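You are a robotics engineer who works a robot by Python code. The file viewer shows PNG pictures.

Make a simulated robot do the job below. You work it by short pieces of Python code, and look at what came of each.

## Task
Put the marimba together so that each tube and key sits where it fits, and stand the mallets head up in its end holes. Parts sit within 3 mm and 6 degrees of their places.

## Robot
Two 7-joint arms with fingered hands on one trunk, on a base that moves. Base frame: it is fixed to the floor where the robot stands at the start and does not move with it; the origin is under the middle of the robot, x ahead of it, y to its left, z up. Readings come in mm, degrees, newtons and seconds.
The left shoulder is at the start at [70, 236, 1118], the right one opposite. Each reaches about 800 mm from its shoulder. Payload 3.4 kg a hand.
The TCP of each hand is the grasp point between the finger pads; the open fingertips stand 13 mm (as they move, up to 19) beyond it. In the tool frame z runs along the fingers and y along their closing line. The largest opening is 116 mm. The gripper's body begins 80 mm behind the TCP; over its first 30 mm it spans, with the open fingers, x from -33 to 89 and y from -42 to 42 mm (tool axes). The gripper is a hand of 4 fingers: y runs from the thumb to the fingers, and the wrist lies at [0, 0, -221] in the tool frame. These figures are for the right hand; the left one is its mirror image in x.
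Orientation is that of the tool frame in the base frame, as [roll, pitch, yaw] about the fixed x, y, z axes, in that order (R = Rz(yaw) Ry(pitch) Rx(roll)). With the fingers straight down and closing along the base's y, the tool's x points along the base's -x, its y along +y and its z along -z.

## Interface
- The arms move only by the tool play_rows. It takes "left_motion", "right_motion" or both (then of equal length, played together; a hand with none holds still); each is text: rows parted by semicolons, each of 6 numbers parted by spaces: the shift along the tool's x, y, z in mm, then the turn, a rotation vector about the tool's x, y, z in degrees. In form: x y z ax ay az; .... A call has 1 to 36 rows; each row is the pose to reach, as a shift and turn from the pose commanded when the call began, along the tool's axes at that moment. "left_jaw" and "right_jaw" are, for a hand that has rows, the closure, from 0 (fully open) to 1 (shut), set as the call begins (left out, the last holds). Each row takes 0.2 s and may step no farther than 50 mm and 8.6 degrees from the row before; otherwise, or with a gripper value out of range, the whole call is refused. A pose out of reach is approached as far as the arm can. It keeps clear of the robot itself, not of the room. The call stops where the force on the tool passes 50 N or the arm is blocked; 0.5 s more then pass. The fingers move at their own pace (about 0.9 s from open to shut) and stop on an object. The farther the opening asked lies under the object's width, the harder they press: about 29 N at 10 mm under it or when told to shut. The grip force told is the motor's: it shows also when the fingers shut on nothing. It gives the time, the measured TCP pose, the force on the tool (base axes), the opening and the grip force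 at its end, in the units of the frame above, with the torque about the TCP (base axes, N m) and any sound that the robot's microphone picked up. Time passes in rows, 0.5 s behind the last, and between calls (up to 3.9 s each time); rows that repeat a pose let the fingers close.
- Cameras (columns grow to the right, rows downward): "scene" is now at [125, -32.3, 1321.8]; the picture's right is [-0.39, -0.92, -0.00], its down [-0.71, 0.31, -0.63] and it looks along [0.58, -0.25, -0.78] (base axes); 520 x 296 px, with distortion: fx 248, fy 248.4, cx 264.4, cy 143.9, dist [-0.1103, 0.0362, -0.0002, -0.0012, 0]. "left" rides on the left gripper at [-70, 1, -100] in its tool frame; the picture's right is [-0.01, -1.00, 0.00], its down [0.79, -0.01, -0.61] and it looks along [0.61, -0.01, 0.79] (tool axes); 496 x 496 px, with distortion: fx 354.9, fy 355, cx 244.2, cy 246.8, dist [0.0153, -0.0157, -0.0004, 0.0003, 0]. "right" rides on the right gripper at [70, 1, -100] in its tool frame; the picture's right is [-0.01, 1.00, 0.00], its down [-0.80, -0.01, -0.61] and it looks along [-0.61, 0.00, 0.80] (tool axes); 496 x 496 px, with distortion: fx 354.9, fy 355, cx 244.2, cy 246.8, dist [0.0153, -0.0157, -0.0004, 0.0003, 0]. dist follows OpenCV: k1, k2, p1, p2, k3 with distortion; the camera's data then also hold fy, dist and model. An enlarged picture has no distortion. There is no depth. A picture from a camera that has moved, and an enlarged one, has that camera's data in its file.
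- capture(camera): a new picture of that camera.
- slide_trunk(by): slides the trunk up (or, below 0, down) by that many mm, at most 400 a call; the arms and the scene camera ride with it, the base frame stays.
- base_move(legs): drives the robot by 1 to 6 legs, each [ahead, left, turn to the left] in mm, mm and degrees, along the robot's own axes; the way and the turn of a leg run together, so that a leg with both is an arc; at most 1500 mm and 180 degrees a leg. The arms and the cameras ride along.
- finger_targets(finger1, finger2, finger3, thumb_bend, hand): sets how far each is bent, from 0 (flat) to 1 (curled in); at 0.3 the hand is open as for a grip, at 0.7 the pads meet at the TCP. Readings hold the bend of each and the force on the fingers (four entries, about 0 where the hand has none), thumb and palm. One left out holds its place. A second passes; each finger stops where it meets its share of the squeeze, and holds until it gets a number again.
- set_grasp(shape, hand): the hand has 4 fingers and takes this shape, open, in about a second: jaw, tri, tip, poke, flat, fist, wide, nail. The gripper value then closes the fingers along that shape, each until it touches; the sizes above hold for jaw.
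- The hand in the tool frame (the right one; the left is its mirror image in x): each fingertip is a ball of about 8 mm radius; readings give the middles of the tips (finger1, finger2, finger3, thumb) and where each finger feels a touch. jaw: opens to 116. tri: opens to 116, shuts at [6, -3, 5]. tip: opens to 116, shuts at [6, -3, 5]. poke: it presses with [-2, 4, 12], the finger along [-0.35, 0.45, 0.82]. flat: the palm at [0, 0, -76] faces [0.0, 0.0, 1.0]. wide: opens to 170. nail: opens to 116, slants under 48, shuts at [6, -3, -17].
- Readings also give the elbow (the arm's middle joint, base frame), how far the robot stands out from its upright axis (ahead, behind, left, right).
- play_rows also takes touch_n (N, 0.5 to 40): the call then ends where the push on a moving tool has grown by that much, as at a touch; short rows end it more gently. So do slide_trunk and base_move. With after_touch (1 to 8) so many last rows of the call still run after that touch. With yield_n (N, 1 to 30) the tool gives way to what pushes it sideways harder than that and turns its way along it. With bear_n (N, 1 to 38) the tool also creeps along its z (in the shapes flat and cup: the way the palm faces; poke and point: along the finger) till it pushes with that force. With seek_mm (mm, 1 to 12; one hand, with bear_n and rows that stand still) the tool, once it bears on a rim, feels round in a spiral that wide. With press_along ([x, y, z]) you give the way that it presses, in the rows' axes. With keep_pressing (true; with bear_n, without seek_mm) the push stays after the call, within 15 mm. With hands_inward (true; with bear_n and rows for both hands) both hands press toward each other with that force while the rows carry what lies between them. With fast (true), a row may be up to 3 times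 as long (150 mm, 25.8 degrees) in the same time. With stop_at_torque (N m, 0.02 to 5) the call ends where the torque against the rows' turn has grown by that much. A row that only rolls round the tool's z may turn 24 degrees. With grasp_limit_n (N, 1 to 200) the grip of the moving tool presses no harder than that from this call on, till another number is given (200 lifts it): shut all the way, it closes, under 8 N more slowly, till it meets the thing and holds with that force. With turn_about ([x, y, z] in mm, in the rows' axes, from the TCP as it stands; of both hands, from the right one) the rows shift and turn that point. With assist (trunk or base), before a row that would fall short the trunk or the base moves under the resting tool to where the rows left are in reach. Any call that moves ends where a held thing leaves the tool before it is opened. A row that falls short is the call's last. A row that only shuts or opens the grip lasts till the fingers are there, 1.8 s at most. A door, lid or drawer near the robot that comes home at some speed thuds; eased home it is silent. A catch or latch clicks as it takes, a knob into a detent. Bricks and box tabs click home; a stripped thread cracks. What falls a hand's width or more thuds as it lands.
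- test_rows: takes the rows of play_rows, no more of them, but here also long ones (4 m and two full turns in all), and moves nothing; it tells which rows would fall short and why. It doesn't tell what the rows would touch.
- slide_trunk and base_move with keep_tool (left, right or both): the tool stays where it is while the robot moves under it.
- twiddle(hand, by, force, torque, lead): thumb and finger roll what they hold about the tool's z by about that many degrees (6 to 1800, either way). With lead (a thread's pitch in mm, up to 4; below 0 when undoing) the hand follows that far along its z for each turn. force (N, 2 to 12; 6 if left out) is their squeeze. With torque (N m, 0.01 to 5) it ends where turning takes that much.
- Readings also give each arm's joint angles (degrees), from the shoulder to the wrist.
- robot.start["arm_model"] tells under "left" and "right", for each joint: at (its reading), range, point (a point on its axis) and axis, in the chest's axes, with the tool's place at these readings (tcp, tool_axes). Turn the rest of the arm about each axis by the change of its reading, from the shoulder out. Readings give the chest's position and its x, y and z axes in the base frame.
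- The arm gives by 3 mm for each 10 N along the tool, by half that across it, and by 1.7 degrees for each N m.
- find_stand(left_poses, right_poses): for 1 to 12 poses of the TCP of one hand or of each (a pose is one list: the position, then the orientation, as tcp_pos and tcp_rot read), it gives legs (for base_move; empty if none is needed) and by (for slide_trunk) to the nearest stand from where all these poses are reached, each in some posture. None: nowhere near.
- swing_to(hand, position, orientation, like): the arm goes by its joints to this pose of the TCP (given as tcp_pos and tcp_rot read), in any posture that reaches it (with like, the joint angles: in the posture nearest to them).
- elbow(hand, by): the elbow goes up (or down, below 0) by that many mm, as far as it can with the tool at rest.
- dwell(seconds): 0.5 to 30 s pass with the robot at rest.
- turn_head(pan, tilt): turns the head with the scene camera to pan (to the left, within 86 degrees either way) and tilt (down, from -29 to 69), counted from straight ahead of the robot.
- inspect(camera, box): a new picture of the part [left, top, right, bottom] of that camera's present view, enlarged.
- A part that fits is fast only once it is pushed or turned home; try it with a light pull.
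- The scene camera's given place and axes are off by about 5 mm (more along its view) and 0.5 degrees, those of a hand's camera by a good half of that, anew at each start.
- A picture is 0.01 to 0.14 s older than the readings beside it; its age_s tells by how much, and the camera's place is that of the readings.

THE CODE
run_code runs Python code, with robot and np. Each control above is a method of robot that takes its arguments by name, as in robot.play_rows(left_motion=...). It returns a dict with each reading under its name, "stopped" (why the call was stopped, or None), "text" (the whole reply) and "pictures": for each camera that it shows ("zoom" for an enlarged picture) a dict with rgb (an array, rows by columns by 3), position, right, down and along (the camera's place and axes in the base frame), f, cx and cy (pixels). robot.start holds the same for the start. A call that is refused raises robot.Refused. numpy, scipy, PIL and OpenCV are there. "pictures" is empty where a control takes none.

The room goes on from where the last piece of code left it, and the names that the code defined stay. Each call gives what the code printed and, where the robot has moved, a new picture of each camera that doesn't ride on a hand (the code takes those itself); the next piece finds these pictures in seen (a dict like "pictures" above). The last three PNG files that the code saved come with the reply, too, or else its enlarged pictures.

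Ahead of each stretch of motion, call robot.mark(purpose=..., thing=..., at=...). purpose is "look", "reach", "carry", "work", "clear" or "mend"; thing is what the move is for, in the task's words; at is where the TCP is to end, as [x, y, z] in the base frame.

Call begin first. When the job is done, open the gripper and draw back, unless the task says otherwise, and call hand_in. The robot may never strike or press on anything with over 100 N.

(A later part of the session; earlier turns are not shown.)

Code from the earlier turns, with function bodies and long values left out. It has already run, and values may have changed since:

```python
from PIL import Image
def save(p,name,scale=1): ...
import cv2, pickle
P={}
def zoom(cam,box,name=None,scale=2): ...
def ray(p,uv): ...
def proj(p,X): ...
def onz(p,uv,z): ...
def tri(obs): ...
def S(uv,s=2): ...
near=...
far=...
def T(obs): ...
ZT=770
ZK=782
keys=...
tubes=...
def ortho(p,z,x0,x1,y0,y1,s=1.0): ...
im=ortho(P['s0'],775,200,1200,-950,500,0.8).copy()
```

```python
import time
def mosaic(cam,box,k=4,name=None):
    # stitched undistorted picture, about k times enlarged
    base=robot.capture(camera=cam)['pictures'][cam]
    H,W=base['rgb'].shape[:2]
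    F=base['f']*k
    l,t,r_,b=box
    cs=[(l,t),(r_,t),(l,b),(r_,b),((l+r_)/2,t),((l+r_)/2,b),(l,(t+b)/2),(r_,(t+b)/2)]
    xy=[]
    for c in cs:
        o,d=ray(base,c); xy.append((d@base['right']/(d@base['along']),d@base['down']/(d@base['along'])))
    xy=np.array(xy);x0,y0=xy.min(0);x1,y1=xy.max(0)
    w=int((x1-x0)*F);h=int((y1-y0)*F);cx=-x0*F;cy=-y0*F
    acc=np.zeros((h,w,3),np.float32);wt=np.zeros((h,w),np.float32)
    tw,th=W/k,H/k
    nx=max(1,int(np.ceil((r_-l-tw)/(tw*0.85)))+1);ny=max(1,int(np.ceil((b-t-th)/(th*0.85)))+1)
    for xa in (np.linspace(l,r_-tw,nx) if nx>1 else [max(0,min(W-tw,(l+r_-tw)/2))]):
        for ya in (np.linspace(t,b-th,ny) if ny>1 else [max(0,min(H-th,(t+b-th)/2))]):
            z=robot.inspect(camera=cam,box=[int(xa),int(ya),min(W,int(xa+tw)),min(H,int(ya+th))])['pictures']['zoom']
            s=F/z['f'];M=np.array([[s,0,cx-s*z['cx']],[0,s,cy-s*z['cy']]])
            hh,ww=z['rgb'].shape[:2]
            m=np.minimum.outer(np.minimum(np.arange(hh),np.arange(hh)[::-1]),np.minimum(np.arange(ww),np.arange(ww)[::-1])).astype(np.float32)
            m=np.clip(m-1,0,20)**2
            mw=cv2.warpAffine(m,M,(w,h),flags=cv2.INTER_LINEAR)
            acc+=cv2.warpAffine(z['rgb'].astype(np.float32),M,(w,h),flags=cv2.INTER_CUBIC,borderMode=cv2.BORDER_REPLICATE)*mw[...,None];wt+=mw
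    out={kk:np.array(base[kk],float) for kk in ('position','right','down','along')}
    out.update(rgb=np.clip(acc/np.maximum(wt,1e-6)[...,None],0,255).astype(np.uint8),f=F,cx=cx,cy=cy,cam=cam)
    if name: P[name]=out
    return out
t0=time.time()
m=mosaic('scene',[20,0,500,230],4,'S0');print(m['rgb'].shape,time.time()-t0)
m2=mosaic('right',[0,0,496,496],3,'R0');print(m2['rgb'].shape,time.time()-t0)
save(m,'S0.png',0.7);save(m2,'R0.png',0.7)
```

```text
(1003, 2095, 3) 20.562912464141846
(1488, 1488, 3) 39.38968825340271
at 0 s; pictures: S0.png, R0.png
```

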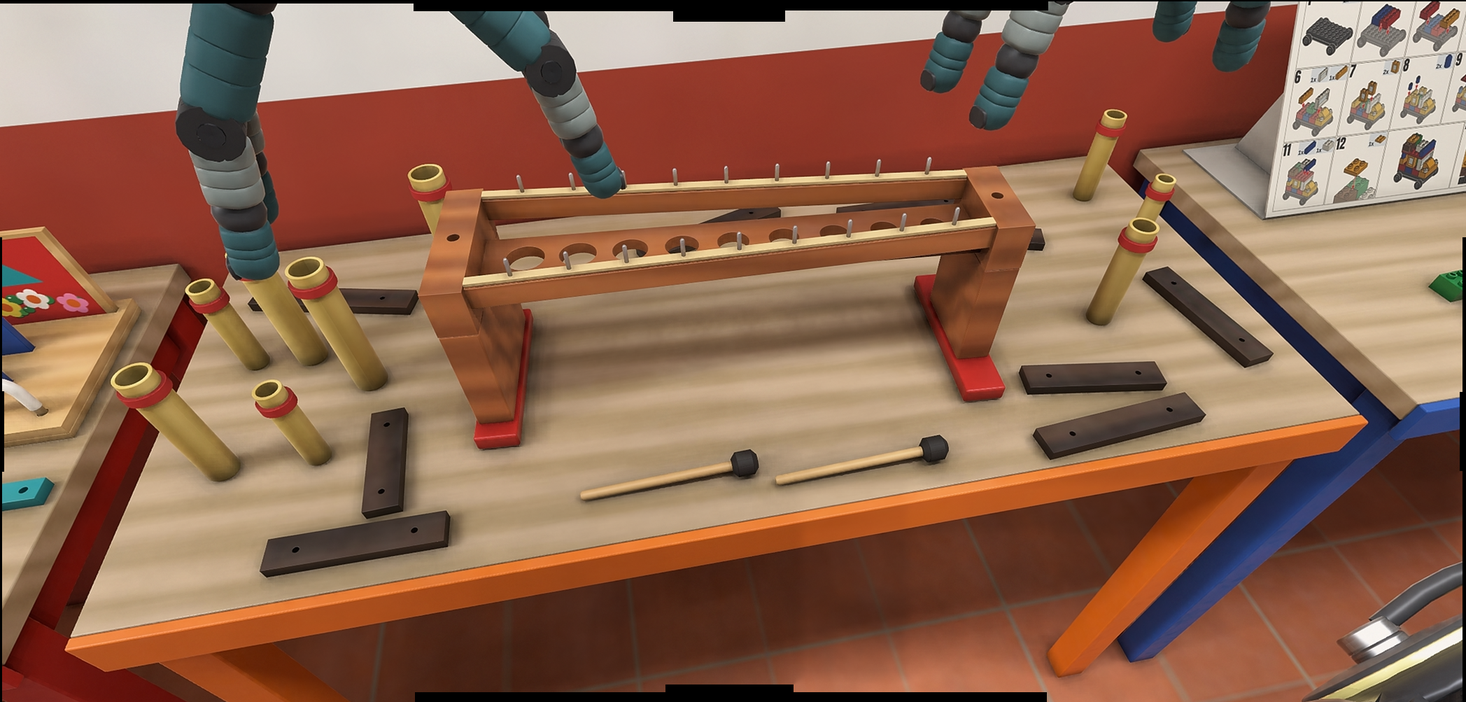

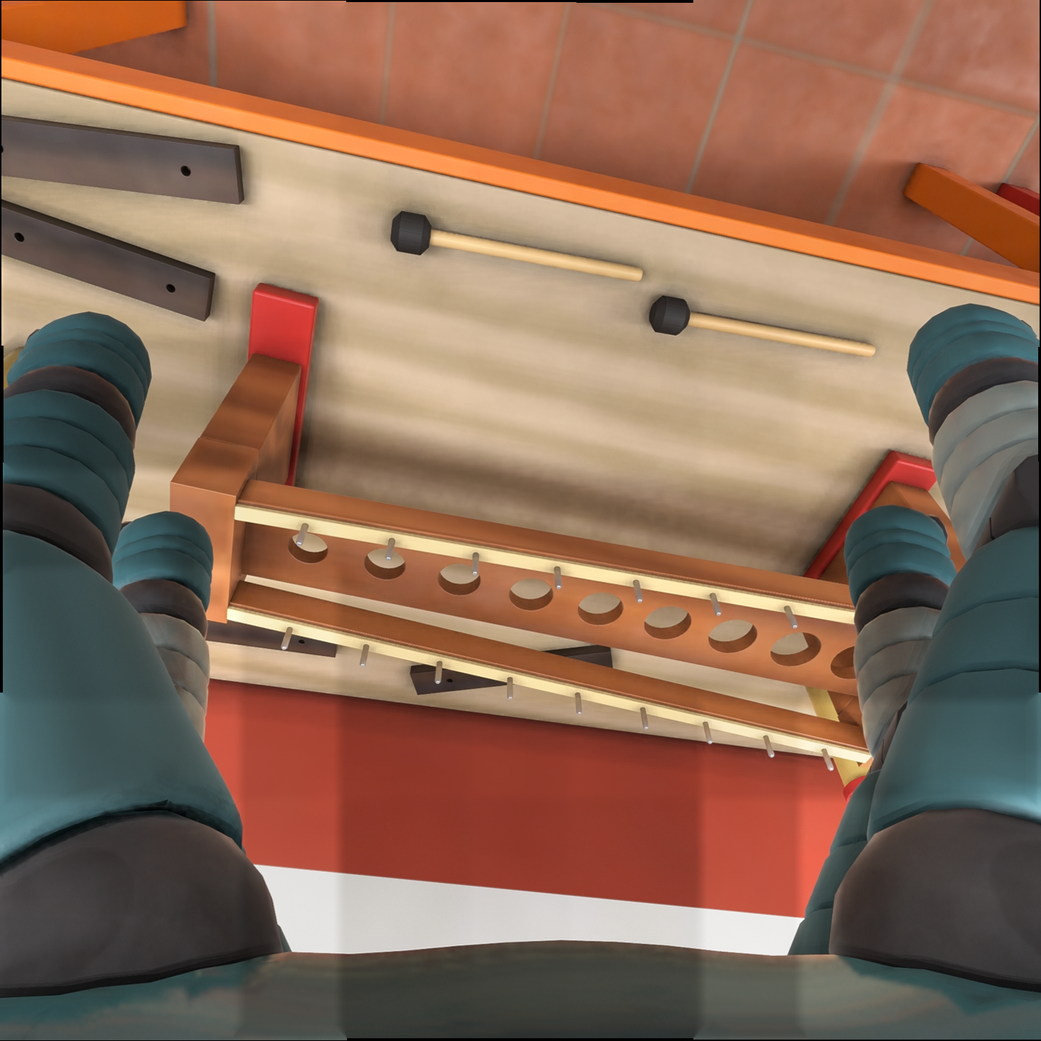

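```python
from scipy.spatial.transform import Rotation as Rot, Slerp
from scipy.optimize import least_squares
AM=robot.start['arm_model']
def rodr(a,th):
    a=a/np.linalg.norm(a);K=np.array([[0,-a[2],a[1]],[a[2],0,-a[0]],[-a[1],a[0],0]])
    return np.eye(3)+np.sin(th)*K+(1-np.cos(th))*K@K
def fk(h,q,full=False):
    m=AM[h];R=np.eye(3);t=np.zeros(3);pts=[];axs=[]
    for i in range(7):
        a=np.array(m['axis'][i]);p=np.array(m['point'][i])
        pts.append(R@p+t);axs.append(R@a)
        Ri=rodr(a,np.radians(q[i]-m['at'][i]))
        t=R@(p-Ri@p)+t;R=R@Ri
    pos=R@np.array(m['tcp'])+t;Rt=R@np.array(m['tool_axes']).T
    return (pos,Rt,np.array(pts),np.array(axs)) if full else (pos,Rt)
def ik(h,pos,R,q0,it=60,marg=3):
    rg=np.array(AM[h]['range']);lo=rg[:,0]+marg;hi=rg[:,1]-marg
    q=np.clip(np.array(q0,float),lo,hi);mid=(lo+hi)/2
    for k in range(it):
        p,Rt,pts,axs=fk(h,q,True)
        e=np.r_[pos-p,200*Rot.from_matrix(R@Rt.T).as_rotvec()]
        if np.linalg.norm(e)<0.3: break
        J=np.vstack([np.cross(axs,p-pts).T,200*axs.T])
        W=np.ones(7)
        for _ in range(3):
            Jw=J*W;dq=W*(Jw.T@np.linalg.solve(Jw@Jw.T+100*np.eye(6),e))
            bad=((q<=lo+1e-6)&(dq<0))|((q>=hi-1e-6)&(dq>0))
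            if not bad.any(): break
            W[bad]=0
        dq=np.degrees(dq);dq*=min(1,20/max(1e-9,abs(dq).max()))
        q=np.clip(q+dq,lo,hi)
    return q,np.linalg.norm(e)
def Rz(a): return Rot.from_euler('z',a,degrees=True).as_matrix()
def RPY(r): return Rot.from_euler('xyz',r,degrees=True).as_matrix()
def down(yaw): return RPY([180,0,yaw])
for h in ('left','right'):
    pts=np.array(AM[h]['point']);print(h,np.linalg.norm(pts[3]-pts[1]),np.linalg.norm(pts[5]-pts[3]),np.linalg.norm(np.array(AM[h]['tcp'])-pts[5]))
# reach map for fingers down, chest frame
rng=np.random.default_rng(0)
def reach(h,pos,R,n=4):
    best=(None,1e9)
    rg=np.array(AM[h]['range'])
    for k in range(n):
        q0=AM[h]['at'] if k==0 else rg[:,0]+rng.random(7)*(rg[:,1]-rg[:,0])
        q,e=ik(h,pos,R,q0)
        if e<best[1]:best=(q,e)
        if e<1:break
    return best
for z in (-400,-340,-200,-100,0):
    print('z',z)
    for x in (650,600,550,500,400,300,200):
        print(x,''.join('#' if reach('left',np.array([x,y,z]),down(180))[1]<1 else '.' for y in range(700,-351,-50)))
```

```text
left 274.99529086877106 304.8397775881619 221.4015356766976
right 275.01694493248954 304.8544734787403 221.4020325109957
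z -400
650 ......................
600 .......######.........
550 ....###########.......
500 ...#############......
400 .#################....
300 ##################....
200 ########....######....
z -340
650 ......................
600 ......########........
550 ....############......
500 ..###############.....
400 .#################....
300 ##################....
200 ######.......#####....
z -200
650 ......................
600 .....#########........
550 ...#############......
500 ..###############.....
400 ##################....
300 ########...#######....
200 ######........####....
z -100
650 ......................
600 ......########........
550 ....############......
500 ..###############.....
400 .#################....
300 ##################....
200 ######.......#####....
z 0
650 ......................
600 ........###...........
550 .....#########........
500 ...#############......
400 .################.....
300 ###.##############....
200 ###.##..#.########....
at 0 s; pictures: none, as the robot has not moved
```

```python
P['l0']=robot.capture(camera='left')['pictures']['left']
for uv in [(240,82),(166,130),(312,126),(204,188),(272,188),(183,322),(288,324),(238,322),(238,356),(238,435)]:
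    print(uv,[onz(P['l0'],uv,z) for z in (0,200,300,770,900,1000)])
print('table legs', onz(P['S0'],np.array((1070,672))/0.7,0), onz(P['S0'],np.array((1140,655))/0.7,0),onz(P['s0'],(158,268),0))
r=robot.find_stand(left_poses=[[707,282,900,180,0,164],[859,252,870,180,0,164],[900,10,920,180,0,164],[600,-437,935,180,0,164]]);print(r['text'])
r=robot.find_stand(right_poses=[[760,-830,880,180,0,164],[546,-673,890,180,0,164],[870,-330,780,180,0,164],[654,-247,935,180,0,164]]);print(r['text'])
zoom('left',[90,60,390,440],'t',1)
```

```text
(240, 82) [array([198.4,  -3.4,   0. ]), array([242.9,  -5.2, 200. ]), array([265.2,  -6.2, 300. ]), array([369.8, -10.5, 770. ]), array([398.7, -11.7, 900. ]), array([ 421. ,  -12.7, 1000. ])]
(166, 130) [array([ 35.9, 262.5,   0. ]), array([106. , 218.8, 200. ]), array([141., 197., 300.]), array([305.7,  94.3, 770. ]), array([351.2,  66. , 900. ]), array([ 386.3,   44.1, 1000. ])]
(312, 126) [array([  55. , -260.9,    0. ]), array([ 122.1, -222.2,  200. ]), array([ 155.6, -202.9,  300. ]), array([ 313.2, -112.1,  770. ]), array([356.8, -87. , 900. ]), array([ 390.3,  -67.7, 1000. ])]
(204, 188) [array([-195.5,  139.8,    0. ]), array([-89.1, 115.4, 200. ]), array([-35.8, 103.3, 300. ]), array([214.4,  46. , 770. ]), array([283.6,  30.1, 900. ]), array([ 336.8,   17.9, 1000. ])]
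(272, 188) [array([-193. , -132.2,    0. ]), array([ -86.9, -113.8,  200. ]), array([ -33.9, -104.6,  300. ]), array([215.4, -61.3, 770. ]), array([284.3, -49.4, 900. ]), array([ 337.4,  -40.2, 1000. ])]
(183, 322) [array([-1001.4,   300.7,     0. ]), array([-768.2,  251. ,  200. ]), array([-651.6,  226.1,  300. ]), array([-103.5,  109.4,  770. ]), array([ 48.1,  77.1, 900. ]), array([ 164.7,   52.3, 1000. ])]
(288, 324) [array([-1012.2,  -265. ,     0. ]), array([-777.3, -225.7,  200. ]), array([-659.8, -206.1,  300. ]), array([-107.8, -113.7,  770. ]), array([ 44.9, -88.2, 900. ]), array([ 162.4,  -68.6, 1000. ])]
(238, 322) [array([-998.7,    5. ,    0. ]), array([-765.9,    1.9,  200. ]), array([-649.5,    0.3,  300. ]), array([-102.5,   -7.2,  770. ]), array([ 48.9,  -9.3, 900. ]), array([ 165.3,  -10.9, 1000. ])]
(238, 356) [array([-1298.7,     5.5,     0. ]), array([-1018.7,     2.3,   200. ]), array([-878.7,    0.6,  300. ]), array([-220.8,   -7. ,  770. ]), array([-38.8,  -9.1, 900. ]), array([ 101.2,  -10.8, 1000. ])]
(238, 435) [array([-2276.7,     7.1,     0. ]), array([-1842.9,     3.6,   200. ]), array([-1626. ,     1.8,   300. ]), array([-606.6,   -6.4,  770. ]), array([-324.6,   -8.7,  900. ]), array([-107.7,  -10.4, 1000. ])]
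table legs [ 332.8 -805.1    0. ] [ 306.1 -953.6    0. ] [580.6 355.6   0. ]
legs: [[375.0, -225.0, 0.0], [0.0, 0.0, -15.0]]
by: 0.0
legs: [[375.0, -225.0, 0.0]]
by: 0.0
at 0 s; pictures: scene, t.png
```

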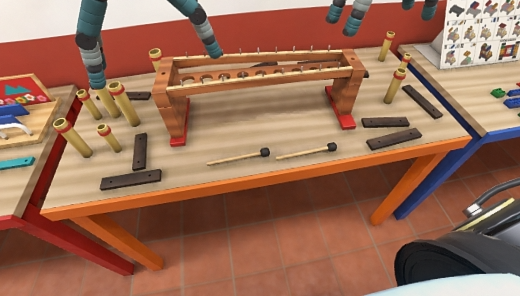

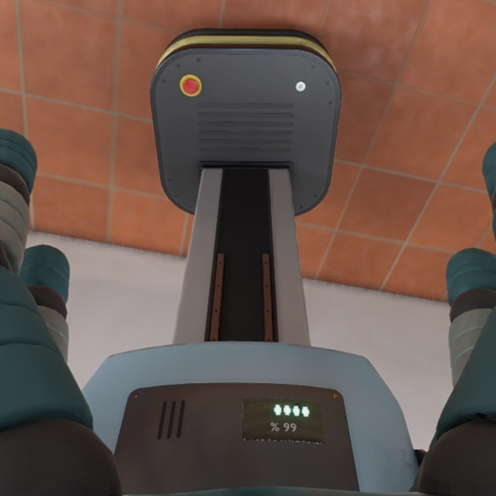

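```python
TY=-11.6
def uv2xy(u,v): return (Rz(TY)@np.array([u,v,0]))[:2]
FY=-16.3
hole=lambda k: np.array([655,-247])+(k-5)*np.array([-14.1,-47.6])
tub={'a':(707,282,880),'b':(687,193,845),'c':(859,252,853),'d':(846,194,890),'e':(779,136,897),'i':(895,10,905),'f':(546,-674,873),'g':(600,-790,860),'h':(760,-831,866)}
kz={'A':(559,161,78),'B':(647,129,-8),'C':(921,164,69),'D':(494,-783,-3),'E':(463,-589,69),'F':(398,-570,83),'G':(890,-315,100),'H':(821,-571,78),'I':(700,-620,78)}
def margin(h,pos,R):
    # best joint margin over the elbow circle
    rg=np.array(AM[h]['range']);best=-99
    for m in (15,8,2):
        for q0 in seeds[h]:
            q,e=ik(h,pos,R,q0,it=40,marg=m)
            if e<1: return m
    return -1
seeds={h:[[40,60,s*40,90,-s*20,70,0],[20,100,0,90,0,80,s*90],AM[h]['at']] for h,s in (('left',-1),('right',1))}
def evalstand(u0,v0,hd,zs,items):
    b=np.r_[uv2xy(u0,v0),zs];Rb=Rz(hd);out=[]
    for nm,h,p,yaw in items:
        pc=Rb.T@(np.array(p,float)-b);sh=np.array(AM[h]['point'][1])
        d=np.linalg.norm(pc+[0,0,221]-sh)
        out.append(f"{nm}:{d:.0f}/{max(margin(h,pc,Rb.T@down(y)) for y in (yaw,))}")
    return ' '.join(out)
tubeitems=[(k,'left' if k in 'abcdei' else 'right',p,164) for k,p in tub.items()]+[(k+'^','left' if k in 'abcdei' else 'right',(p[0],p[1],p[2]+170),164) for k,p in tub.items() if k in 'cih']
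tubeitems+=[(f'H{k}@{z}','left' if k not in (5,6,7) else 'right',(*hole(k),z),164) for k in (1,4,9,5,7) for z in (930,1120)]
for u0,v0,zs in [(340,-140,1180),(370,-140,1180),(370,-140,1260),(400,-140,1220)]:
    print(u0,v0,zs,evalstand(u0,v0,-14,zs,tubeitems))
```

```text
340 -140 1180 a:399/15 b:338/15 c:506/15 d:463/15 e:379/15 i:470/15 f:334/15 g:456/15 h:595/-1 c^:499/15 i^:481/15 h^:592/-1 H1@930:292/8 H1@1120:333/15 H4@930:320/15 H4@1120:357/15 H9@930:478/8 H9@1120:504/8 H5@930:398/-1 H5@1120:428/-1 H7@930:332/-1 H7@1120:368/-1
370 -140 1180 a:383/15 b:320/15 c:485/15 d:439/15 e:354/15 i:441/15 f:310/15 g:433/15 h:569/-1 c^:477/15 i^:453/15 h^:566/2 H1@930:263/2 H1@1120:307/15 H4@930:294/8 H4@1120:334/15 H9@930:463/8 H9@1120:489/8 H5@930:377/-1 H5@1120:408/-1 H7@930:307/-1 H7@1120:345/-1
370 -140 1260 a:407/15 b:356/15 c:508/15 d:458/15 e:376/15 i:458/15 f:341/15 g:458/15 h:587/-1 c^:473/15 i^:439/15 h^:561/-1 H1@930:283/8 H1@1120:273/8 H4@930:312/15 H4@1120:304/15 H9@930:475/8 H9@1120:469/8 H5@930:391/-1 H5@1120:384/-1 H7@930:325/-1 H7@1120:316/-1
400 -140 1220 a:380/15 b:320/15 c:475/15 d:424/15 e:340/15 i:419/15 f:302/15 g:423/15 h:552/-1 c^:452/15 i^:416/15 h^:537/8 H1@930:241/-1 H1@1120:261/2 H4@930:276/8 H4@1120:294/8 H9@930:453/8 H9@1120:464/8 H5@930:362/-1 H5@1120:375/-1 H7@930:290/-1 H7@1120:306/-1
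at 0 s; pictures: none, as the robot has not moved
```

```python
items=[(k,'left' if k in 'abcdei' else 'right',p,164 if k in 'abcdei' else -16) for k,p in tub.items() if k in 'abcifh']
items+=[('h^','right',(760,-831,1000),-16)]
items+=[(f'H{k}@{z}','left' if k not in (5,6,7) else 'right',(*hole(k),z),164 if k not in (5,6,7) else -16) for k in (1,4,9,5,7) for z in (930,1120)]
kitems=[]
for k,(x,y,a) in kz.items():
    h='left' if k in 'ABC' else 'right'
    for yy in (a,a+180): kitems.append((f'{k}({yy})',h,(x,y,778),yy))
kitems+=[('M1','left',(515,-130,778),79),('M2','right',(455,-310,778),79)]
for u0,v0,hd,zs in [(350,-190,-14,1180),(365,-190,-14,1200)]:
    print(u0,v0,zs,evalstand(u0,v0,hd,zs,items))
    for z2 in (1100,1200): print('  keys',z2,evalstand(u0,v0,hd,z2,kitems))
```

```text
350 -190 1180 a:435/15 b:368/15 c:533/15 i:473/15 f:303/15 h:563/8 h^:557/2 H1@930:286/8 H1@1120:327/15 H4@930:289/8 H4@1120:330/15 H9@930:431/15 H9@1120:459/15 H5@930:427/15 H5@1120:455/15 H7@930:352/15 H7@1120:386/15
  keys 1100 A(78):262/2 A(258):262/2 B(-8):296/8 B(172):296/8 C(69):544/-1 C(249):544/15 D(-3):350/15 D(177):350/15 E(69):201/-1 E(249):201/-1 F(83):149/-1 F(263):149/-1 G(100):614/-1 G(280):614/-1 H(78):522/15 H(258):522/15 I(78):417/15 I(258):417/8 M1:160/-1 M2:258/2
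  keys 1200 A(78):315/15 A(258):315/15 B(-8):343/15 B(172):343/15 C(69):571/-1 C(249):571/15 D(-3):391/15 D(177):391/15 E(69):266/2 E(249):266/2 F(83):229/-1 F(263):229/-1 G(100):638/-1 G(280):638/-1 H(78):551/15 H(258):551/15 I(78):452/15 I(258):452/15 M1:236/-1 M2:311/15
365 -190 1200 a:433/15 b:367/15 c:527/15 i:462/15 f:296/8 h:554/8 h^:542/2 H1@930:274/8 H1@1120:304/15 H4@930:278/8 H4@1120:308/15 H9@930:425/15 H9@1120:445/15 H5@930:419/15 H5@1120:439/15 H7@930:343/15 H7@1120:368/15
  keys 1100 A(78):258/2 A(258):258/2 B(-8):287/8 B(172):287/8 C(69):532/2 C(249):532/15 D(-3):340/15 D(177):340/15 E(69):189/-1 E(249):189/-1 F(83):140/-1 F(263):140/-1 G(100):601/-1 G(280):601/-1 H(78):508/15 H(258):508/15 I(78):403/15 I(258):403/8 M1:150/-1 M2:253/2
  keys 1200 A(78):311/15 A(258):311/15 B(-8):336/15 B(172):336/15 C(69):560/-1 C(249):560/15 D(-3):382/15 D(177):382/15 E(69):257/2 E(249):257/2 F(83):223/-1 F(263):223/-1 G(100):626/-1 G(280):626/-1 H(78):537/15 H(258):537/15 I(78):439/15 I(258):439/15 M1:230/-1 M2:307/15
at 0 s; pictures: none, as the robot has not moved
```

```python
robot.mark(purpose='reach',thing='tubes',at=[779,136,900])
r=robot.base_move(legs=[[339,-218,-14]]);print(r['text'])
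r=robot.slide_trunk(by=60)
r=robot.turn_head(pan=0,tilt=68);print(r['text']);last=r
```

```text
t: 3.0
left_tcp_pos: [704.7, -372.5, 1171.2]
left_tcp_rot: [179.8, -0.3, 165.9]
left_force: [0.3, -0.1, 0.0]
left_moment: [-0.01, 0.02, 0.0]
left_grip_width: 115.6
left_gripper_force: 0.0
left_shape: jaw
left_bend: [0.3, 0.3, 0.3, 0.3]
left_finger forces: [0.0, 0.0, 0.0, 0.0, 0.0, 0.0]
left_fingertips: [[-18.8, 66.1, 5.0], [19.1, 66.5, 4.7], [19.5, -65.5, 4.7], [-18.9, -65.6, 5.3]]
left_joint angles: [118.4, 5.9, -74.4, 70.7, -67.1, 115.2, -16.2]
left_elbow: [664.2, -103.6, 1257.3]
right_tcp_pos: [589.5, -640.8, 1189.2]
right_tcp_rot: [179.8, -0.2, 165.8]
right_force: [0.7, -0.2, 0.8]
right_moment: [0.01, 0.02, -0.01]
right_grip_width: 115.7
right_gripper_force: 0.1
right_shape: jaw
right_bend: [0.3, 0.3, 0.3, 0.3]
right_finger forces: [0.0, 0.0, 0.1, 0.1, 0.0, 0.0]
right_fingertips: [[19.1, 66.6, 5.2], [-19.2, 66.2, 5.1], [-19.3, -66.2, 5.0], [19.0, -66.1, 4.7]]
right_joint angles: [2.3, 138.7, 24.1, 98.6, -36.6, 101.0, 114.3]
right_elbow: [296.9, -672.1, 1331.2]
trunk travel left (down, up): [-625.0, 315.0]
robot x, y, heading: [308.5, -255.9, -13.9]
stands out: [508.0, 263.0, 305.0, 486.0]
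chest position: [310.1, -258.7, 1118.5]
chest axes: [[0.97, -0.2429, -0.0029], [0.2429, 0.97, 0.0017], [0.0024, -0.0023, 1.0]]
head pan, tilt: [-23.1, 50.9]
t: 5.4
left_tcp_pos: [703.2, -372.6, 1233.6]
left_tcp_rot: [179.9, -0.2, 165.9]
left_force: [-0.7, -0.2, -0.4]
left_moment: [-0.01, 0.02, 0.05]
left_grip_width: 115.6
left_gripper_force: 0.0
left_shape: jaw
left_bend: [0.3, 0.3, 0.3, 0.3]
left_finger forces: [0.1, 0.0, 0.1, 0.0, 0.1, 0.1]
left_fingertips: [[-18.8, 66.1, 5.0], [19.1, 66.5, 4.7], [19.5, -65.5, 4.7], [-18.9, -65.6, 5.3]]
left_joint angles: [118.7, 5.8, -74.3, 70.2, -67.1, 115.5, -16.4]
left_elbow: [664.5, -100.3, 1314.5]
right_tcp_pos: [588.9, -640.3, 1250.1]
right_tcp_rot: [179.9, -0.1, 165.8]
right_force: [-0.3, 0.7, -0.9]
right_moment: [0.04, 0.02, 0.0]
right_grip_width: 115.7
right_gripper_force: 0.0
right_shape: jaw
right_bend: [0.3, 0.3, 0.3, 0.3]
right_finger forces: [0.0, 0.0, 0.1, 0.0, 0.1, 0.0]
right_fingertips: [[19.1, 66.6, 5.2], [-19.2, 66.2, 5.1], [-19.3, -66.2, 5.0], [19.0, -66.1, 4.7]]
right_joint angles: [2.2, 138.9, 24.3, 98.1, -36.4, 101.3, 114.1]
right_elbow: [294.3, -672.8, 1393.2]
trunk travel left (down, up): [-685.0, 255.0]
robot x, y, heading: [308.5, -255.9, -13.9]
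stands out: [507.0, 263.0, 305.0, 484.0]
chest position: [309.2, -258.8, 1176.1]
chest axes: [[0.9701, -0.2429, -0.0022], [0.2429, 0.9701, 0.0012], [0.0019, -0.0017, 1.0]]
head pan, tilt: [0.0, 68.0]
at 5 s; pictures: scene
```

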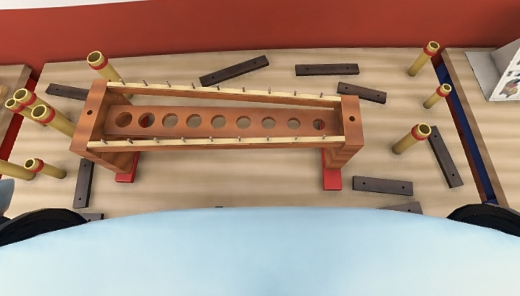

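```python
m=mosaic('scene',[0,20,500,225],5,'S1');print(m['rgb'].shape,{k:v for k,v in m.items() if k!='rgb'})
m2=mosaic('right',[0,0,496,400],3,'R1');m3=mosaic('left',[0,0,496,400],3,'L1')
save(m,'S1.png',0.55);save(m2,'R1.png',0.6);save(m3,'L1.png',0.6)
```

```text
(1117, 2727, 3) {'position': array([ 416.4, -284.9, 1358.8]), 'right': array([-0.2, -1. , -0. ]), 'down': array([-0.9,  0.2, -0.4]), 'along': array([ 0.4, -0.1, -0.9]), 'f': 1240.0, 'cx': np.float64(1436.6279964632567), 'cy': np.float64(676.0549998470292), 'cam': 'scene'}
at 5 s; pictures: S1.png, R1.png, L1.png
```

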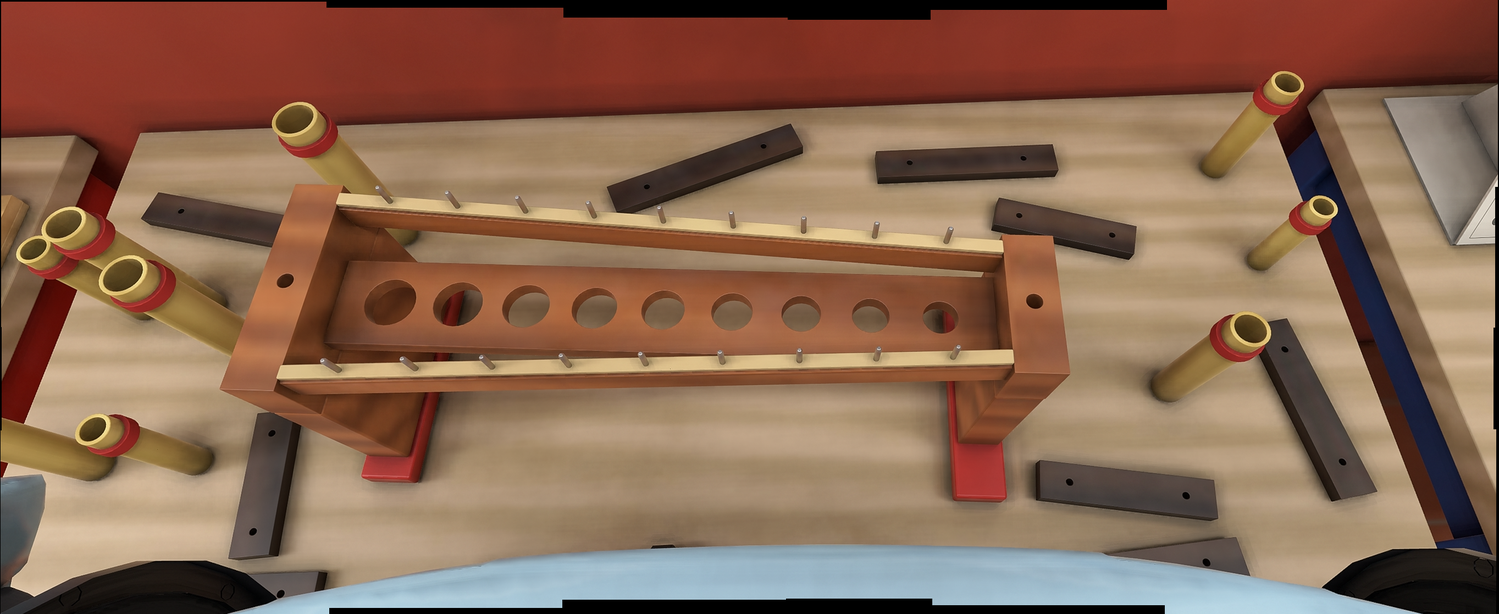

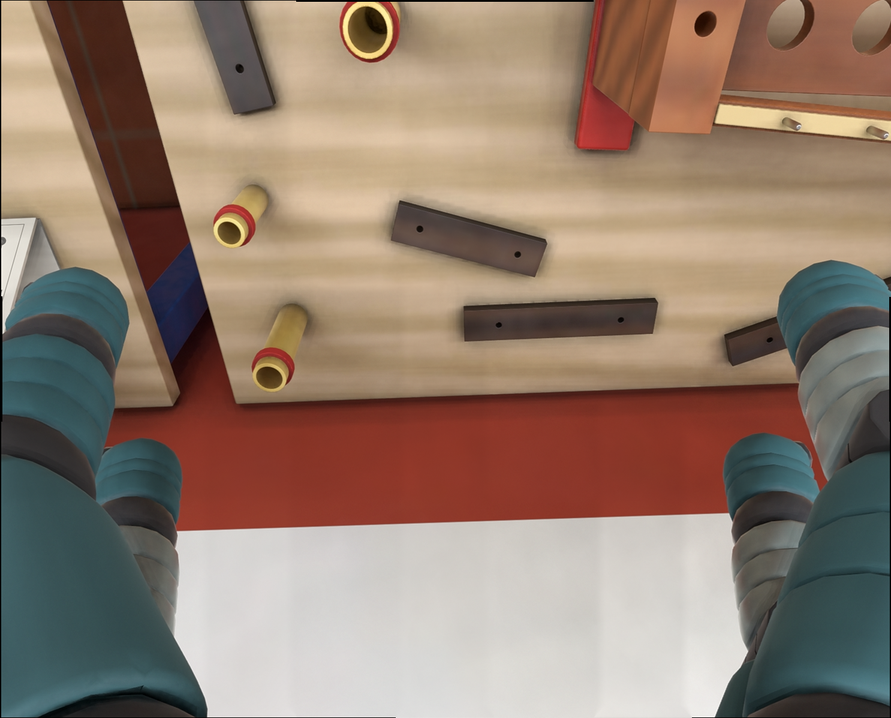

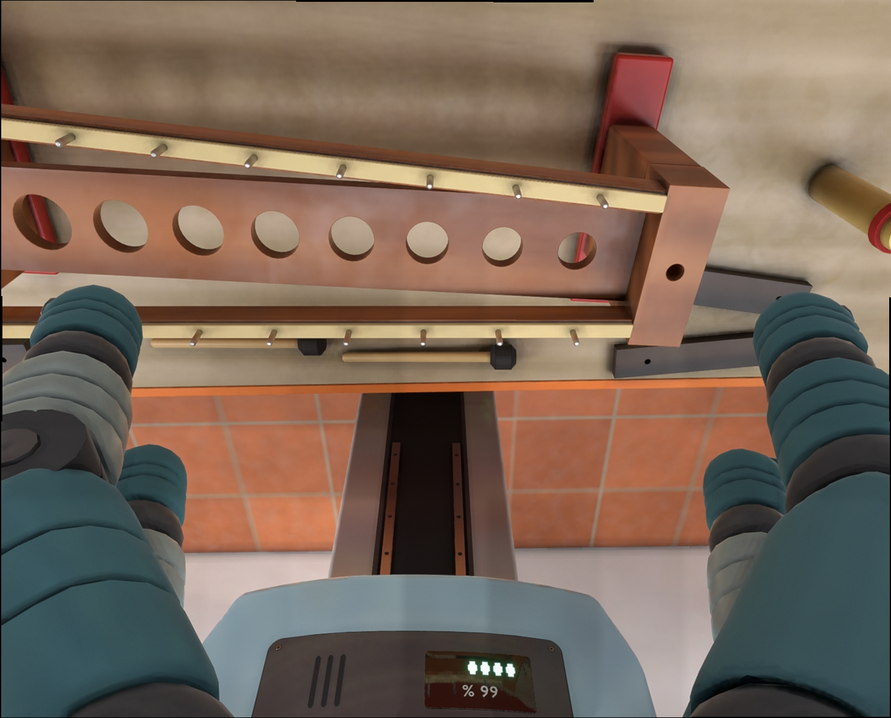

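```python
from scipy import ndimage as ndi
P['S0']['stand']=P['R0']['stand']=0
for k in ('S1','R1','L1'): P[k]['stand']=1
def sample(p,X,blur=None):
    uv=np.atleast_2d(proj(p,X.reshape(-1,3)))
    img=p['rgb']
    out=np.stack([ndi.map_coordinates(img[...,c].astype(np.float32),[uv[:,1],uv[:,0]],order=1,mode='nearest') for c in range(3)],1)
    return out.reshape(X.shape[:-1]+(3,))
def patch(p,c,half,s=8,yaw=0):
    # top view of the plane z=c[2]; up = yaw direction
    a=np.arange(-half,half,1/s)+0.5/s
    U,V=np.meshgrid(-a,-a,indexing='ij')
    X=np.stack([U,V,0*U],-1)@Rz(yaw).T+np.array(c,float)
    return sample(p,X).astype(np.uint8)
def circfit(p,c,r,w=2.0,iters=3,n=120,tol=0.25,sign=0):
    c=np.array(c,float)
    for it in range(iters):
        th=np.linspace(0,2*np.pi,n,endpoint=False);s=np.arange(-w,w+1e-6,0.05)
        D=np.stack([np.cos(th),np.sin(th),0*th],1)
        X=c+(r+s)[None,:,None]*D[:,None,:]
        I=sample(p,X)
        G=ndi.gaussian_filter1d(I,4,axis=1,order=1,mode='nearest')
        g=np.linalg.norm(G,axis=2) if sign==0 else np.maximum(0,sign*G.sum(2))
        pts=[];idx=[]
        for i in range(n):
            gi=g[i];pk=[j for j in range(2,len(s)-2) if gi[j]>=gi[j-1] and gi[j]>gi[j+1] and gi[j]>0.3*gi.max() and gi[j]>0.25]
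            for j in pk: pts.append(c[:2]+(r+s[j])*D[i,:2]);idx.append(i)
        pts=np.array(pts);idx=np.array(idx)
        if len(pts)<10: return c,r,0
        best=(-1,None);rg=np.random.default_rng(0)
        for t in range(300):
            q=pts[rg.choice(len(pts),3,replace=False)]
            A=np.c_[2*q,np.ones(3)]
            if abs(np.linalg.det(A))<1e-3*r*r: continue
            x=np.linalg.solve(A,(q**2).sum(1));rr=np.sqrt(max(1e-6,x[2]+x[:2]@x[:2]))
            if abs(rr-r)>w: continue
            inl=abs(np.linalg.norm(pts-x[:2],axis=1)-rr)<tol
            sc=len(set(idx[inl]))
            if sc>best[0]:best=(sc,inl)
        if best[1] is None: return c,r,0
        inl=best[1]
        for t in range(3):
            q=pts[inl]-c[:2];x=np.linalg.lstsq(np.c_[2*q,np.ones(len(q))],(q**2).sum(1),rcond=None)[0];rr=np.sqrt(x[2]+x[:2]@x[:2]);cc=c[:2]+x[:2]
            inl=abs(np.linalg.norm(pts-cc,axis=1)-rr)<tol
        c=np.r_[cc,c[2]];r=rr;w=max(0.8,w*0.6)
    return c,r,len(set(idx[inl]))/n
def tile(ims,nc):
    h=max(i.shape[0] for i in ims);w=max(i.shape[1] for i in ims);nr=-(-len(ims)//nc)
    o=np.zeros((h*nr,w*nc,3),np.uint8)
    for k,i in enumerate(ims): o[k//nc*h:k//nc*h+i.shape[0],k%nc*w:k%nc*w+i.shape[1]]=i
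    return o
def showcirc(p,c,r,half=22,s=4,txt=''):
    im=patch(p,c,half,s).copy()
    for t in np.linspace(0,2*np.pi,24,endpoint=False):
        cv2.circle(im,(int(round(half*s-0.5+r*s*np.cos(t))),int(round(half*s-0.5+r*s*np.sin(t)))),0,(0,255,0),1)
    cv2.putText(im,txt,(2,12),0,.4,(255,255,255));return im
OBS=[]  # (view, point name, pixel, sigma px)
RAD={}
init={'S1':{k:np.array(uv)/0.55 for k,uv in zip(range(1,10),[(390,302),(458,304),(526,306),(594,308),(663,310),(732,312),(801,314),(870,316),(940,318)])},
'L1':{k:np.array(uv)/0.6 for k,uv in zip(range(2,10),[(42,222),(121,226),(198,230),(275,234),(351,239),(427,242),(502,246),(576,250)])},
'R1':{9:np.array((790,24))/0.6},
'R0':{k:np.array(uv)/0.7 for k,uv in zip(range(2,10),[(795,649),(732,635),(667,622),(600,608),(531,593),(460,579),(385,563),(308,548)])},
'S0':{k:np.array(uv)/0.7 for k,uv in zip(range(1,5),[(526,258),(578,254),(630,250),(682,246)])}}
ims=[]
for v,d in init.items():
    for k,uv in d.items():
        c,r,q=circfit(P[v],onz(P[v],uv,922),17.6-0.68*(k-1),w=2.5)
        print(v,k,c,round(r,2),round(q,2));ims.append(showcirc(P[v],c,r,txt=f'{v} {k}'))
        if q>0.5: OBS.append((v,f'h{k}',proj(P[v],c),1.0));RAD[v,f'h{k}']=(r,922)
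Image.fromarray(tile(ims,8)).save('t.png')
```

```text
S1 1 [709.1 -60.7 922. ] 18.31 0.91
S1 2 [ 695.7 -107.9  922. ] 17.64 0.98
S1 3 [ 682.2 -155.3  922. ] 16.97 0.94
S1 4 [ 668.8 -202.8  922. ] 16.22 0.95
S1 5 [ 655.2 -250.3  922. ] 15.57 0.99
S1 6 [ 641.6 -297.9  922. ] 14.9 1.0
S1 7 [ 628.1 -345.6  922. ] 14.18 1.0
S1 8 [ 614.5 -393.3  922. ] 13.49 0.98
S1 9 [ 601.  -441.2  922. ] 12.67 0.96
L1 2 [ 697.9 -108.   922. ] 17.75 0.97
L1 3 [ 683.8 -155.3  922. ] 16.98 0.94
L1 4 [ 669.7 -202.7  922. ] 16.26 0.97
L1 5 [ 655.5 -250.   922. ] 15.5 0.95
L1 6 [ 641.5 -297.3  922. ] 14.74 0.95
L1 7 [ 627.4 -344.6  922. ] 13.99 0.97
L1 8 [ 613.3 -391.8  922. ] 13.27 0.96
L1 9 [ 599.4 -439.2  922. ] 12.6 0.92
R1 9 [ 600.6 -440.2  922. ] 12.59 0.84
R0 2 [ 697.  -104.3  922. ] 17.67 0.94
R0 3 [ 683.1 -151.9  922. ] 16.93 0.95
R0 4 [ 669.1 -199.4  922. ] 16.24 0.94
R0 5 [ 655.  -247.1  922. ] 15.51 0.93
R0 6 [ 641.1 -294.8  922. ] 14.75 0.93
R0 7 [ 627.1 -342.5  922. ] 14.02 0.88
R0 8 [ 613.1 -390.3  922. ] 13.26 0.93
R0 9 [ 599.  -438.1  922. ] 12.56 0.89
S0 1 [706.  -57.1 922. ] 17.88 0.62
S0 2 [ 692.3 -104.1  922. ] 17.72 0.68
S0 3 [ 679.5 -151.6  922. ] 16.86 0.72
S0 4 [ 666.4 -199.2  922. ] 16.07 0.7
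at 5 s; pictures: t.png
```

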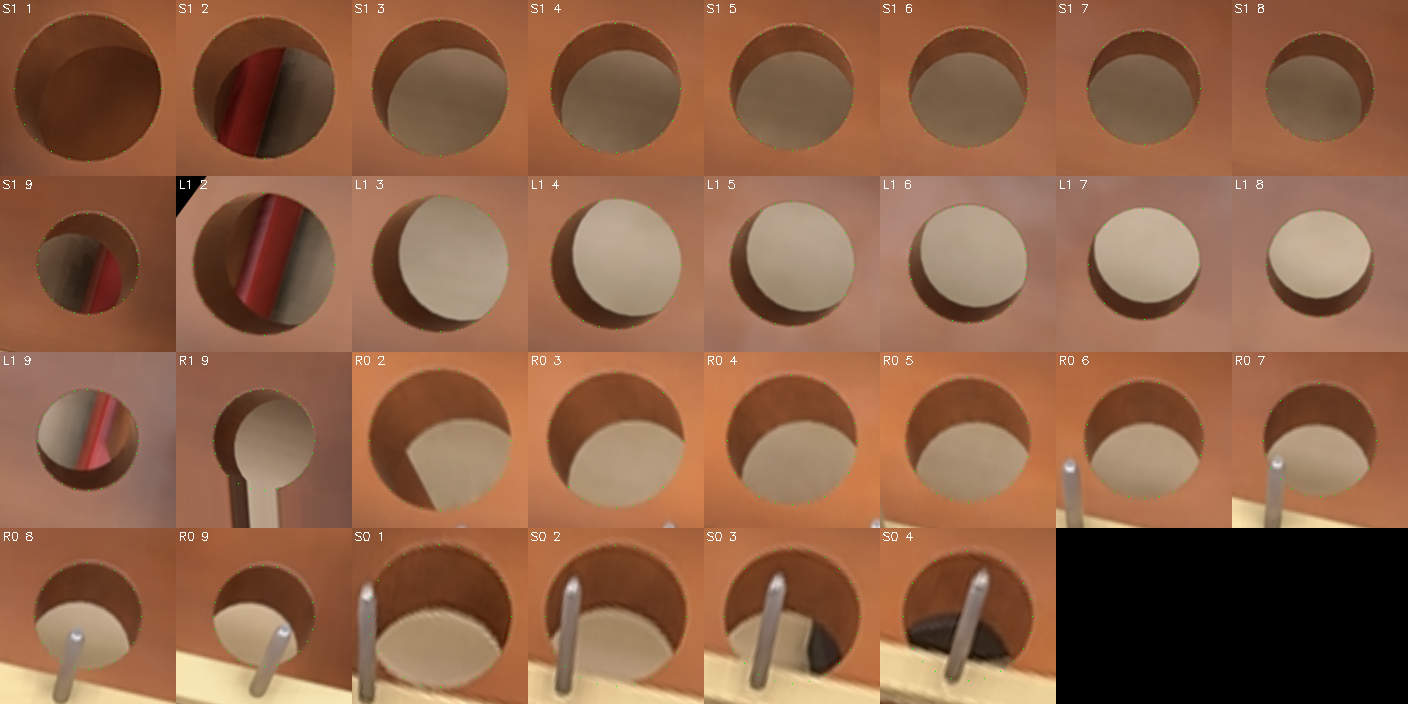

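```python
def darkspot(p,c,r=2.7,search=5):
    c=np.array(c,float);s=6
    im=patch(p,c,search+r+3,s).astype(float).sum(2)
    k=ndi.gaussian_filter(im,r*s*0.5)-ndi.gaussian_filter(im,r*s*1.3)
    n=im.shape[0];m=int((r+3)*s);sub=k[m:-m,m:-m];i,j=np.unravel_index(sub.argmin(),sub.shape)
    c=c+np.array([(n/2-0.5-(i+m))/s,(n/2-0.5-(j+m))/s,0])
    return circfit(p,c,r,w=1.2,n=60,sign=1,tol=0.25)
kinit={'S1':(0.55,{'C0':(181,211),'B0':(253,531),'B1':(271,433),'G0':(647,187),'G1':(763,146),'H0':(909,162),'H1':(1023,158),'I0':(1019,215),'I1':(1112,235),'D0':(1284,349),'D1':(1342,462),'E0':(1069,482),'E1':(1186,495),'F1':(1206,562),'A1':(280,593)}),
'R1':(0.6,{'D0':(239,68),'I1':(420,229),'I0':(517,254),'H1':(499,325),'H0':(620,320),'G1':(769,339)}),
'L1':(0.6,{'F0':(647,361)}),
'R0':(0.7,{'F0':(185,171),'E0':(170,288),'E1':(19,236),'H0':(301,641),'G1':(451,680)}),
'S0':(0.7,{'A0':(295,549),'A1':(414,530),'B0':(381,491),'B1':(387,424),'C1':(382,297),'D0':(1174,283),'D1':(1241,340),'E0':(1048,376),'E1':(1138,373),'F0':(1073,433),'F1':(1169,409),'G1':(750,213)})}
ims=[]
for v,(sc,d) in kinit.items():
    for k,uv in d.items():
        c,r,q=darkspot(P[v],onz(P[v],np.array(uv)/sc,781))
        print(v,k,c,round(r,2),round(q,2));ims.append(showcirc(P[v],c,r,half=8,s=7,txt=f'{v} {k}'))
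        if q>0.5: OBS.append((v,'k'+k,proj(P[v],c),1.0));RAD[v,'k'+k]=(r,781)
einit={'S1':(0.55,{'eL':(285,281),'eR':(1034,301)}),'R1':(0.6,{'eR':(705,24)}),'L1':(0.6,{'eR':(675,271)}),'S0':(0.7,{'eL':(453,237),'eR':(997,196)})}
for v,(sc,d) in einit.items():
    for k,uv in d.items():
        c,r,q=darkspot(P[v],onz(P[v],np.array(uv)/sc,952),r=5.5)
        print(v,k,c,round(r,2),round(q,2));ims.append(showcirc(P[v],c,r,half=8,s=7,txt=f'{v} {k}'))
        if q>0.5: OBS.append((v,k,proj(P[v],c),1.0));RAD[v,k]=(r,952)
Image.fromarray(tile(ims,12)).save('t.png')
tz={'a':900,'b':865,'c':873,'d':909,'e':917,'f':893,'g':880,'h':886,'i':924}
tinit={'S1':(0.55,{'b':(95,431),'c':(35,250),'d':(65,225),'e':(125,274),'f':(1250,328),'g':(1322,208),'h':(1287,85),'i':(295,121)}),
'R1':(0.6,{'f':(367,30),'g':(230,232),'h':(269,377)}),
'S0':(0.7,{'a':(131,376),'b':(269,389),'c':(201,290),'e':(305,268),'f':(1143,226),'g':(1163,180),'h':(1115,117),'i':(425,175)})}
order='iedafhgcb';rank={t:i+1 for i,t in enumerate(order)}
ims=[]
for v,(sc,d) in tinit.items():
    for k,uv in d.items():
        r0=17-0.7*(rank[k]-1)
        c,r,q=circfit(P[v],onz(P[v],np.array(uv)/sc,tz[k]),r0-3,w=2.5,sign=1)
        c2,r2,q2=circfit(P[v],c,r+2.7,w=1.2,sign=-1)
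        print(v,k,c,round(r,2),round(q,2),c2,round(r2,2),round(q2,2));ims.append(showcirc(P[v],c,r,txt=f'{v} {k}'))
        if q>0.5: OBS.append((v,'t'+k,proj(P[v],c),1.0));RAD[v,'t'+k]=(r2,tz[k])
Image.fromarray(tile(ims,8)).save('t2.png')
```

```text
S1 C0 [960.7 213.6 781. ] 2.89 0.97
S1 B0 [610.9 129.6 781. ] 3.05 1.0
S1 B1 [696.  117.1 781. ] 2.99 1.0
S1 G0 [ 875.6 -247.9  781. ] 2.94 1.0
S1 G1 [ 896.7 -375.7  781. ] 2.91 1.0
S1 H0 [ 838.9 -518.4  781. ] 2.93 1.0
S1 H1 [ 815.4 -635.3  781. ] 2.95 1.0
S1 I0 [ 749.9 -605.2  781. ] 3.02 1.0
S1 I1 [ 705.8 -686.3  781. ] 2.99 1.0
S1 D0 [ 552.  -789.8  781. ] 3.04 1.0
S1 D1 [ 443.5 -784.5  781. ] 3.07 1.0
S1 E0 [ 484.5 -548.3  781. ] 3.09 1.0
S1 E1 [ 449.5 -639.9  781. ] 3.1 1.0
S1 F1 [ 395.  -631.2  781. ] 3.13 1.0
S1 A1 [553.9 105.8 781. ] 3.11 1.0
R1 D0 [ 548.8 -788.7  781. ] 3.11 1.0
R1 I1 [ 703.2 -687.9  781. ] 2.98 1.0
R1 I0 [ 748.2 -608.   781. ] 2.97 1.0
R1 H1 [ 813.1 -638.7  781. ] 2.88 0.95
R1 H0 [ 838.  -522.8  781. ] 2.91 1.0
R1 G1 [ 897.7 -381.4  781. ] 2.84 1.0
L1 F0 [ 411.7 -512.4  781. ] 2.88 1.0
R0 F0 [ 404.2 -512.2  781. ] 3.05 1.0
R0 E0 [ 479.7 -543.7  781. ] 2.96 1.0
R0 E1 [ 444.  -634.7  781. ] 2.95 1.0
R0 H0 [ 832.5 -512.4  781. ] 4.52 0.33
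R0 G1 [ 893.6 -374.9  781. ] 2.75 0.82
S0 A0 [568.5 211.2 781. ] 2.87 1.0
S0 A1 [548.2 111.8 781. ] 2.91 0.98
S0 B0 [604.8 135.6 781. ] 2.92 0.92
S0 B1 [689.3 122.9 781. ] 2.87 0.93
S0 C1 [899.9 108.8 781. ] 2.71 0.83
S0 D0 [ 548.3 -786.6  781. ] 2.85 0.77
S0 D1 [ 440.2 -781.7  781. ] 3.0 0.75
S0 E0 [ 480.6 -543.8  781. ] 2.92 0.98
S0 E1 [ 445.9 -635.9  781. ] 2.82 0.92
S0 F0 [ 405. -513.  781.] 2.91 0.92
S0 F1 [ 391.5 -627.2  781. ] 2.96 0.87
S0 G1 [ 890.2 -370.   781. ] 2.52 0.88
S1 eL [723.1  -7.3 952. ] 5.54 1.0
S1 eR [ 584.5 -495.6  952. ] 5.65 1.0
R1 eR [ 583.9 -495.8  952. ] 5.61 1.0
L1 eR [ 584.2 -493.2  952. ] 5.56 1.0
S0 eL [717.4  -1.9 952. ] 5.43 0.88
S0 eR [ 582.3 -492.1  952. ] 5.54 0.98
S1 b [691.6 190.3 865. ] 9.48 1.0 [691.4 190.2 865. ] 12.49 0.95
S1 c [864.6 250.2 873. ] 10.17 0.99 [864.4 250.2 873. ] 13.22 0.82
S1 d [850.  191.2 909. ] 13.08 1.0 [849.9 191.  909. ] 16.27 0.94
S1 e [784.  133.6 917. ] 13.88 1.0 [783.9 133.5 917. ] 17.02 0.98
S1 f [ 547.4 -675.5  893. ] 11.87 1.0 [ 547.1 -675.3  893. ] 14.79 0.81
S1 g [ 638.8 -800.5  880. ] 8.47 0.99 [ 638.7 -800.4  880. ] 11.56 0.94
S1 h [ 763.5 -832.7  886. ] 11.04 0.99 [ 763.3 -832.5  886. ] 14.36 0.88
S1 i [896.8   8.3 924. ] 14.67 1.0 [896.7   8.2 924. ] 17.89 0.97
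R1 f [ 544.8 -673.1  893. ] 11.79 1.0 [ 544.8 -673.1  893. ] 14.83 0.91
R1 g [ 638.9 -813.1  880. ] 8.38 1.0 [ 638.6 -813.   880. ] 11.18 0.88
R1 h [ 758.3 -832.7  886. ] 10.94 1.0 [ 758.1 -832.5  886. ] 13.9 0.93
S0 a [707.  282.1 900. ] 12.29 0.85 [706.9 282.  900. ] 15.48 0.88
S0 b [687.5 194.3 865. ] 9.35 0.88 [687.3 194.2 865. ] 12.43 0.82
S0 c [853.9 250.8 873. ] 10.45 0.37 [853.5 251.5 873. ] 13.03 0.33
S0 e [780.1 136.9 917. ] 13.72 0.78 [779.8 136.9 917. ] 16.97 0.92
S0 f [ 546.4 -673.9  893. ] 11.84 0.82 [ 546.2 -673.6  893. ] 15.18 0.64
S0 g [ 620.9 -782.3  880. ] 11.63 0.44 [ 620.8 -782.2  880. ] 15.06 0.3
S0 h [ 754.2 -825.1  886. ] 11.38 0.29 [ 755.9 -826.5  886. ] 12.88 0.33
S0 i [890.1  10.7 924. ] 17.13 0.53 [891.8  10.9 924. ] 19.65 0.29
at 5 s; pictures: t.png, t2.png
```

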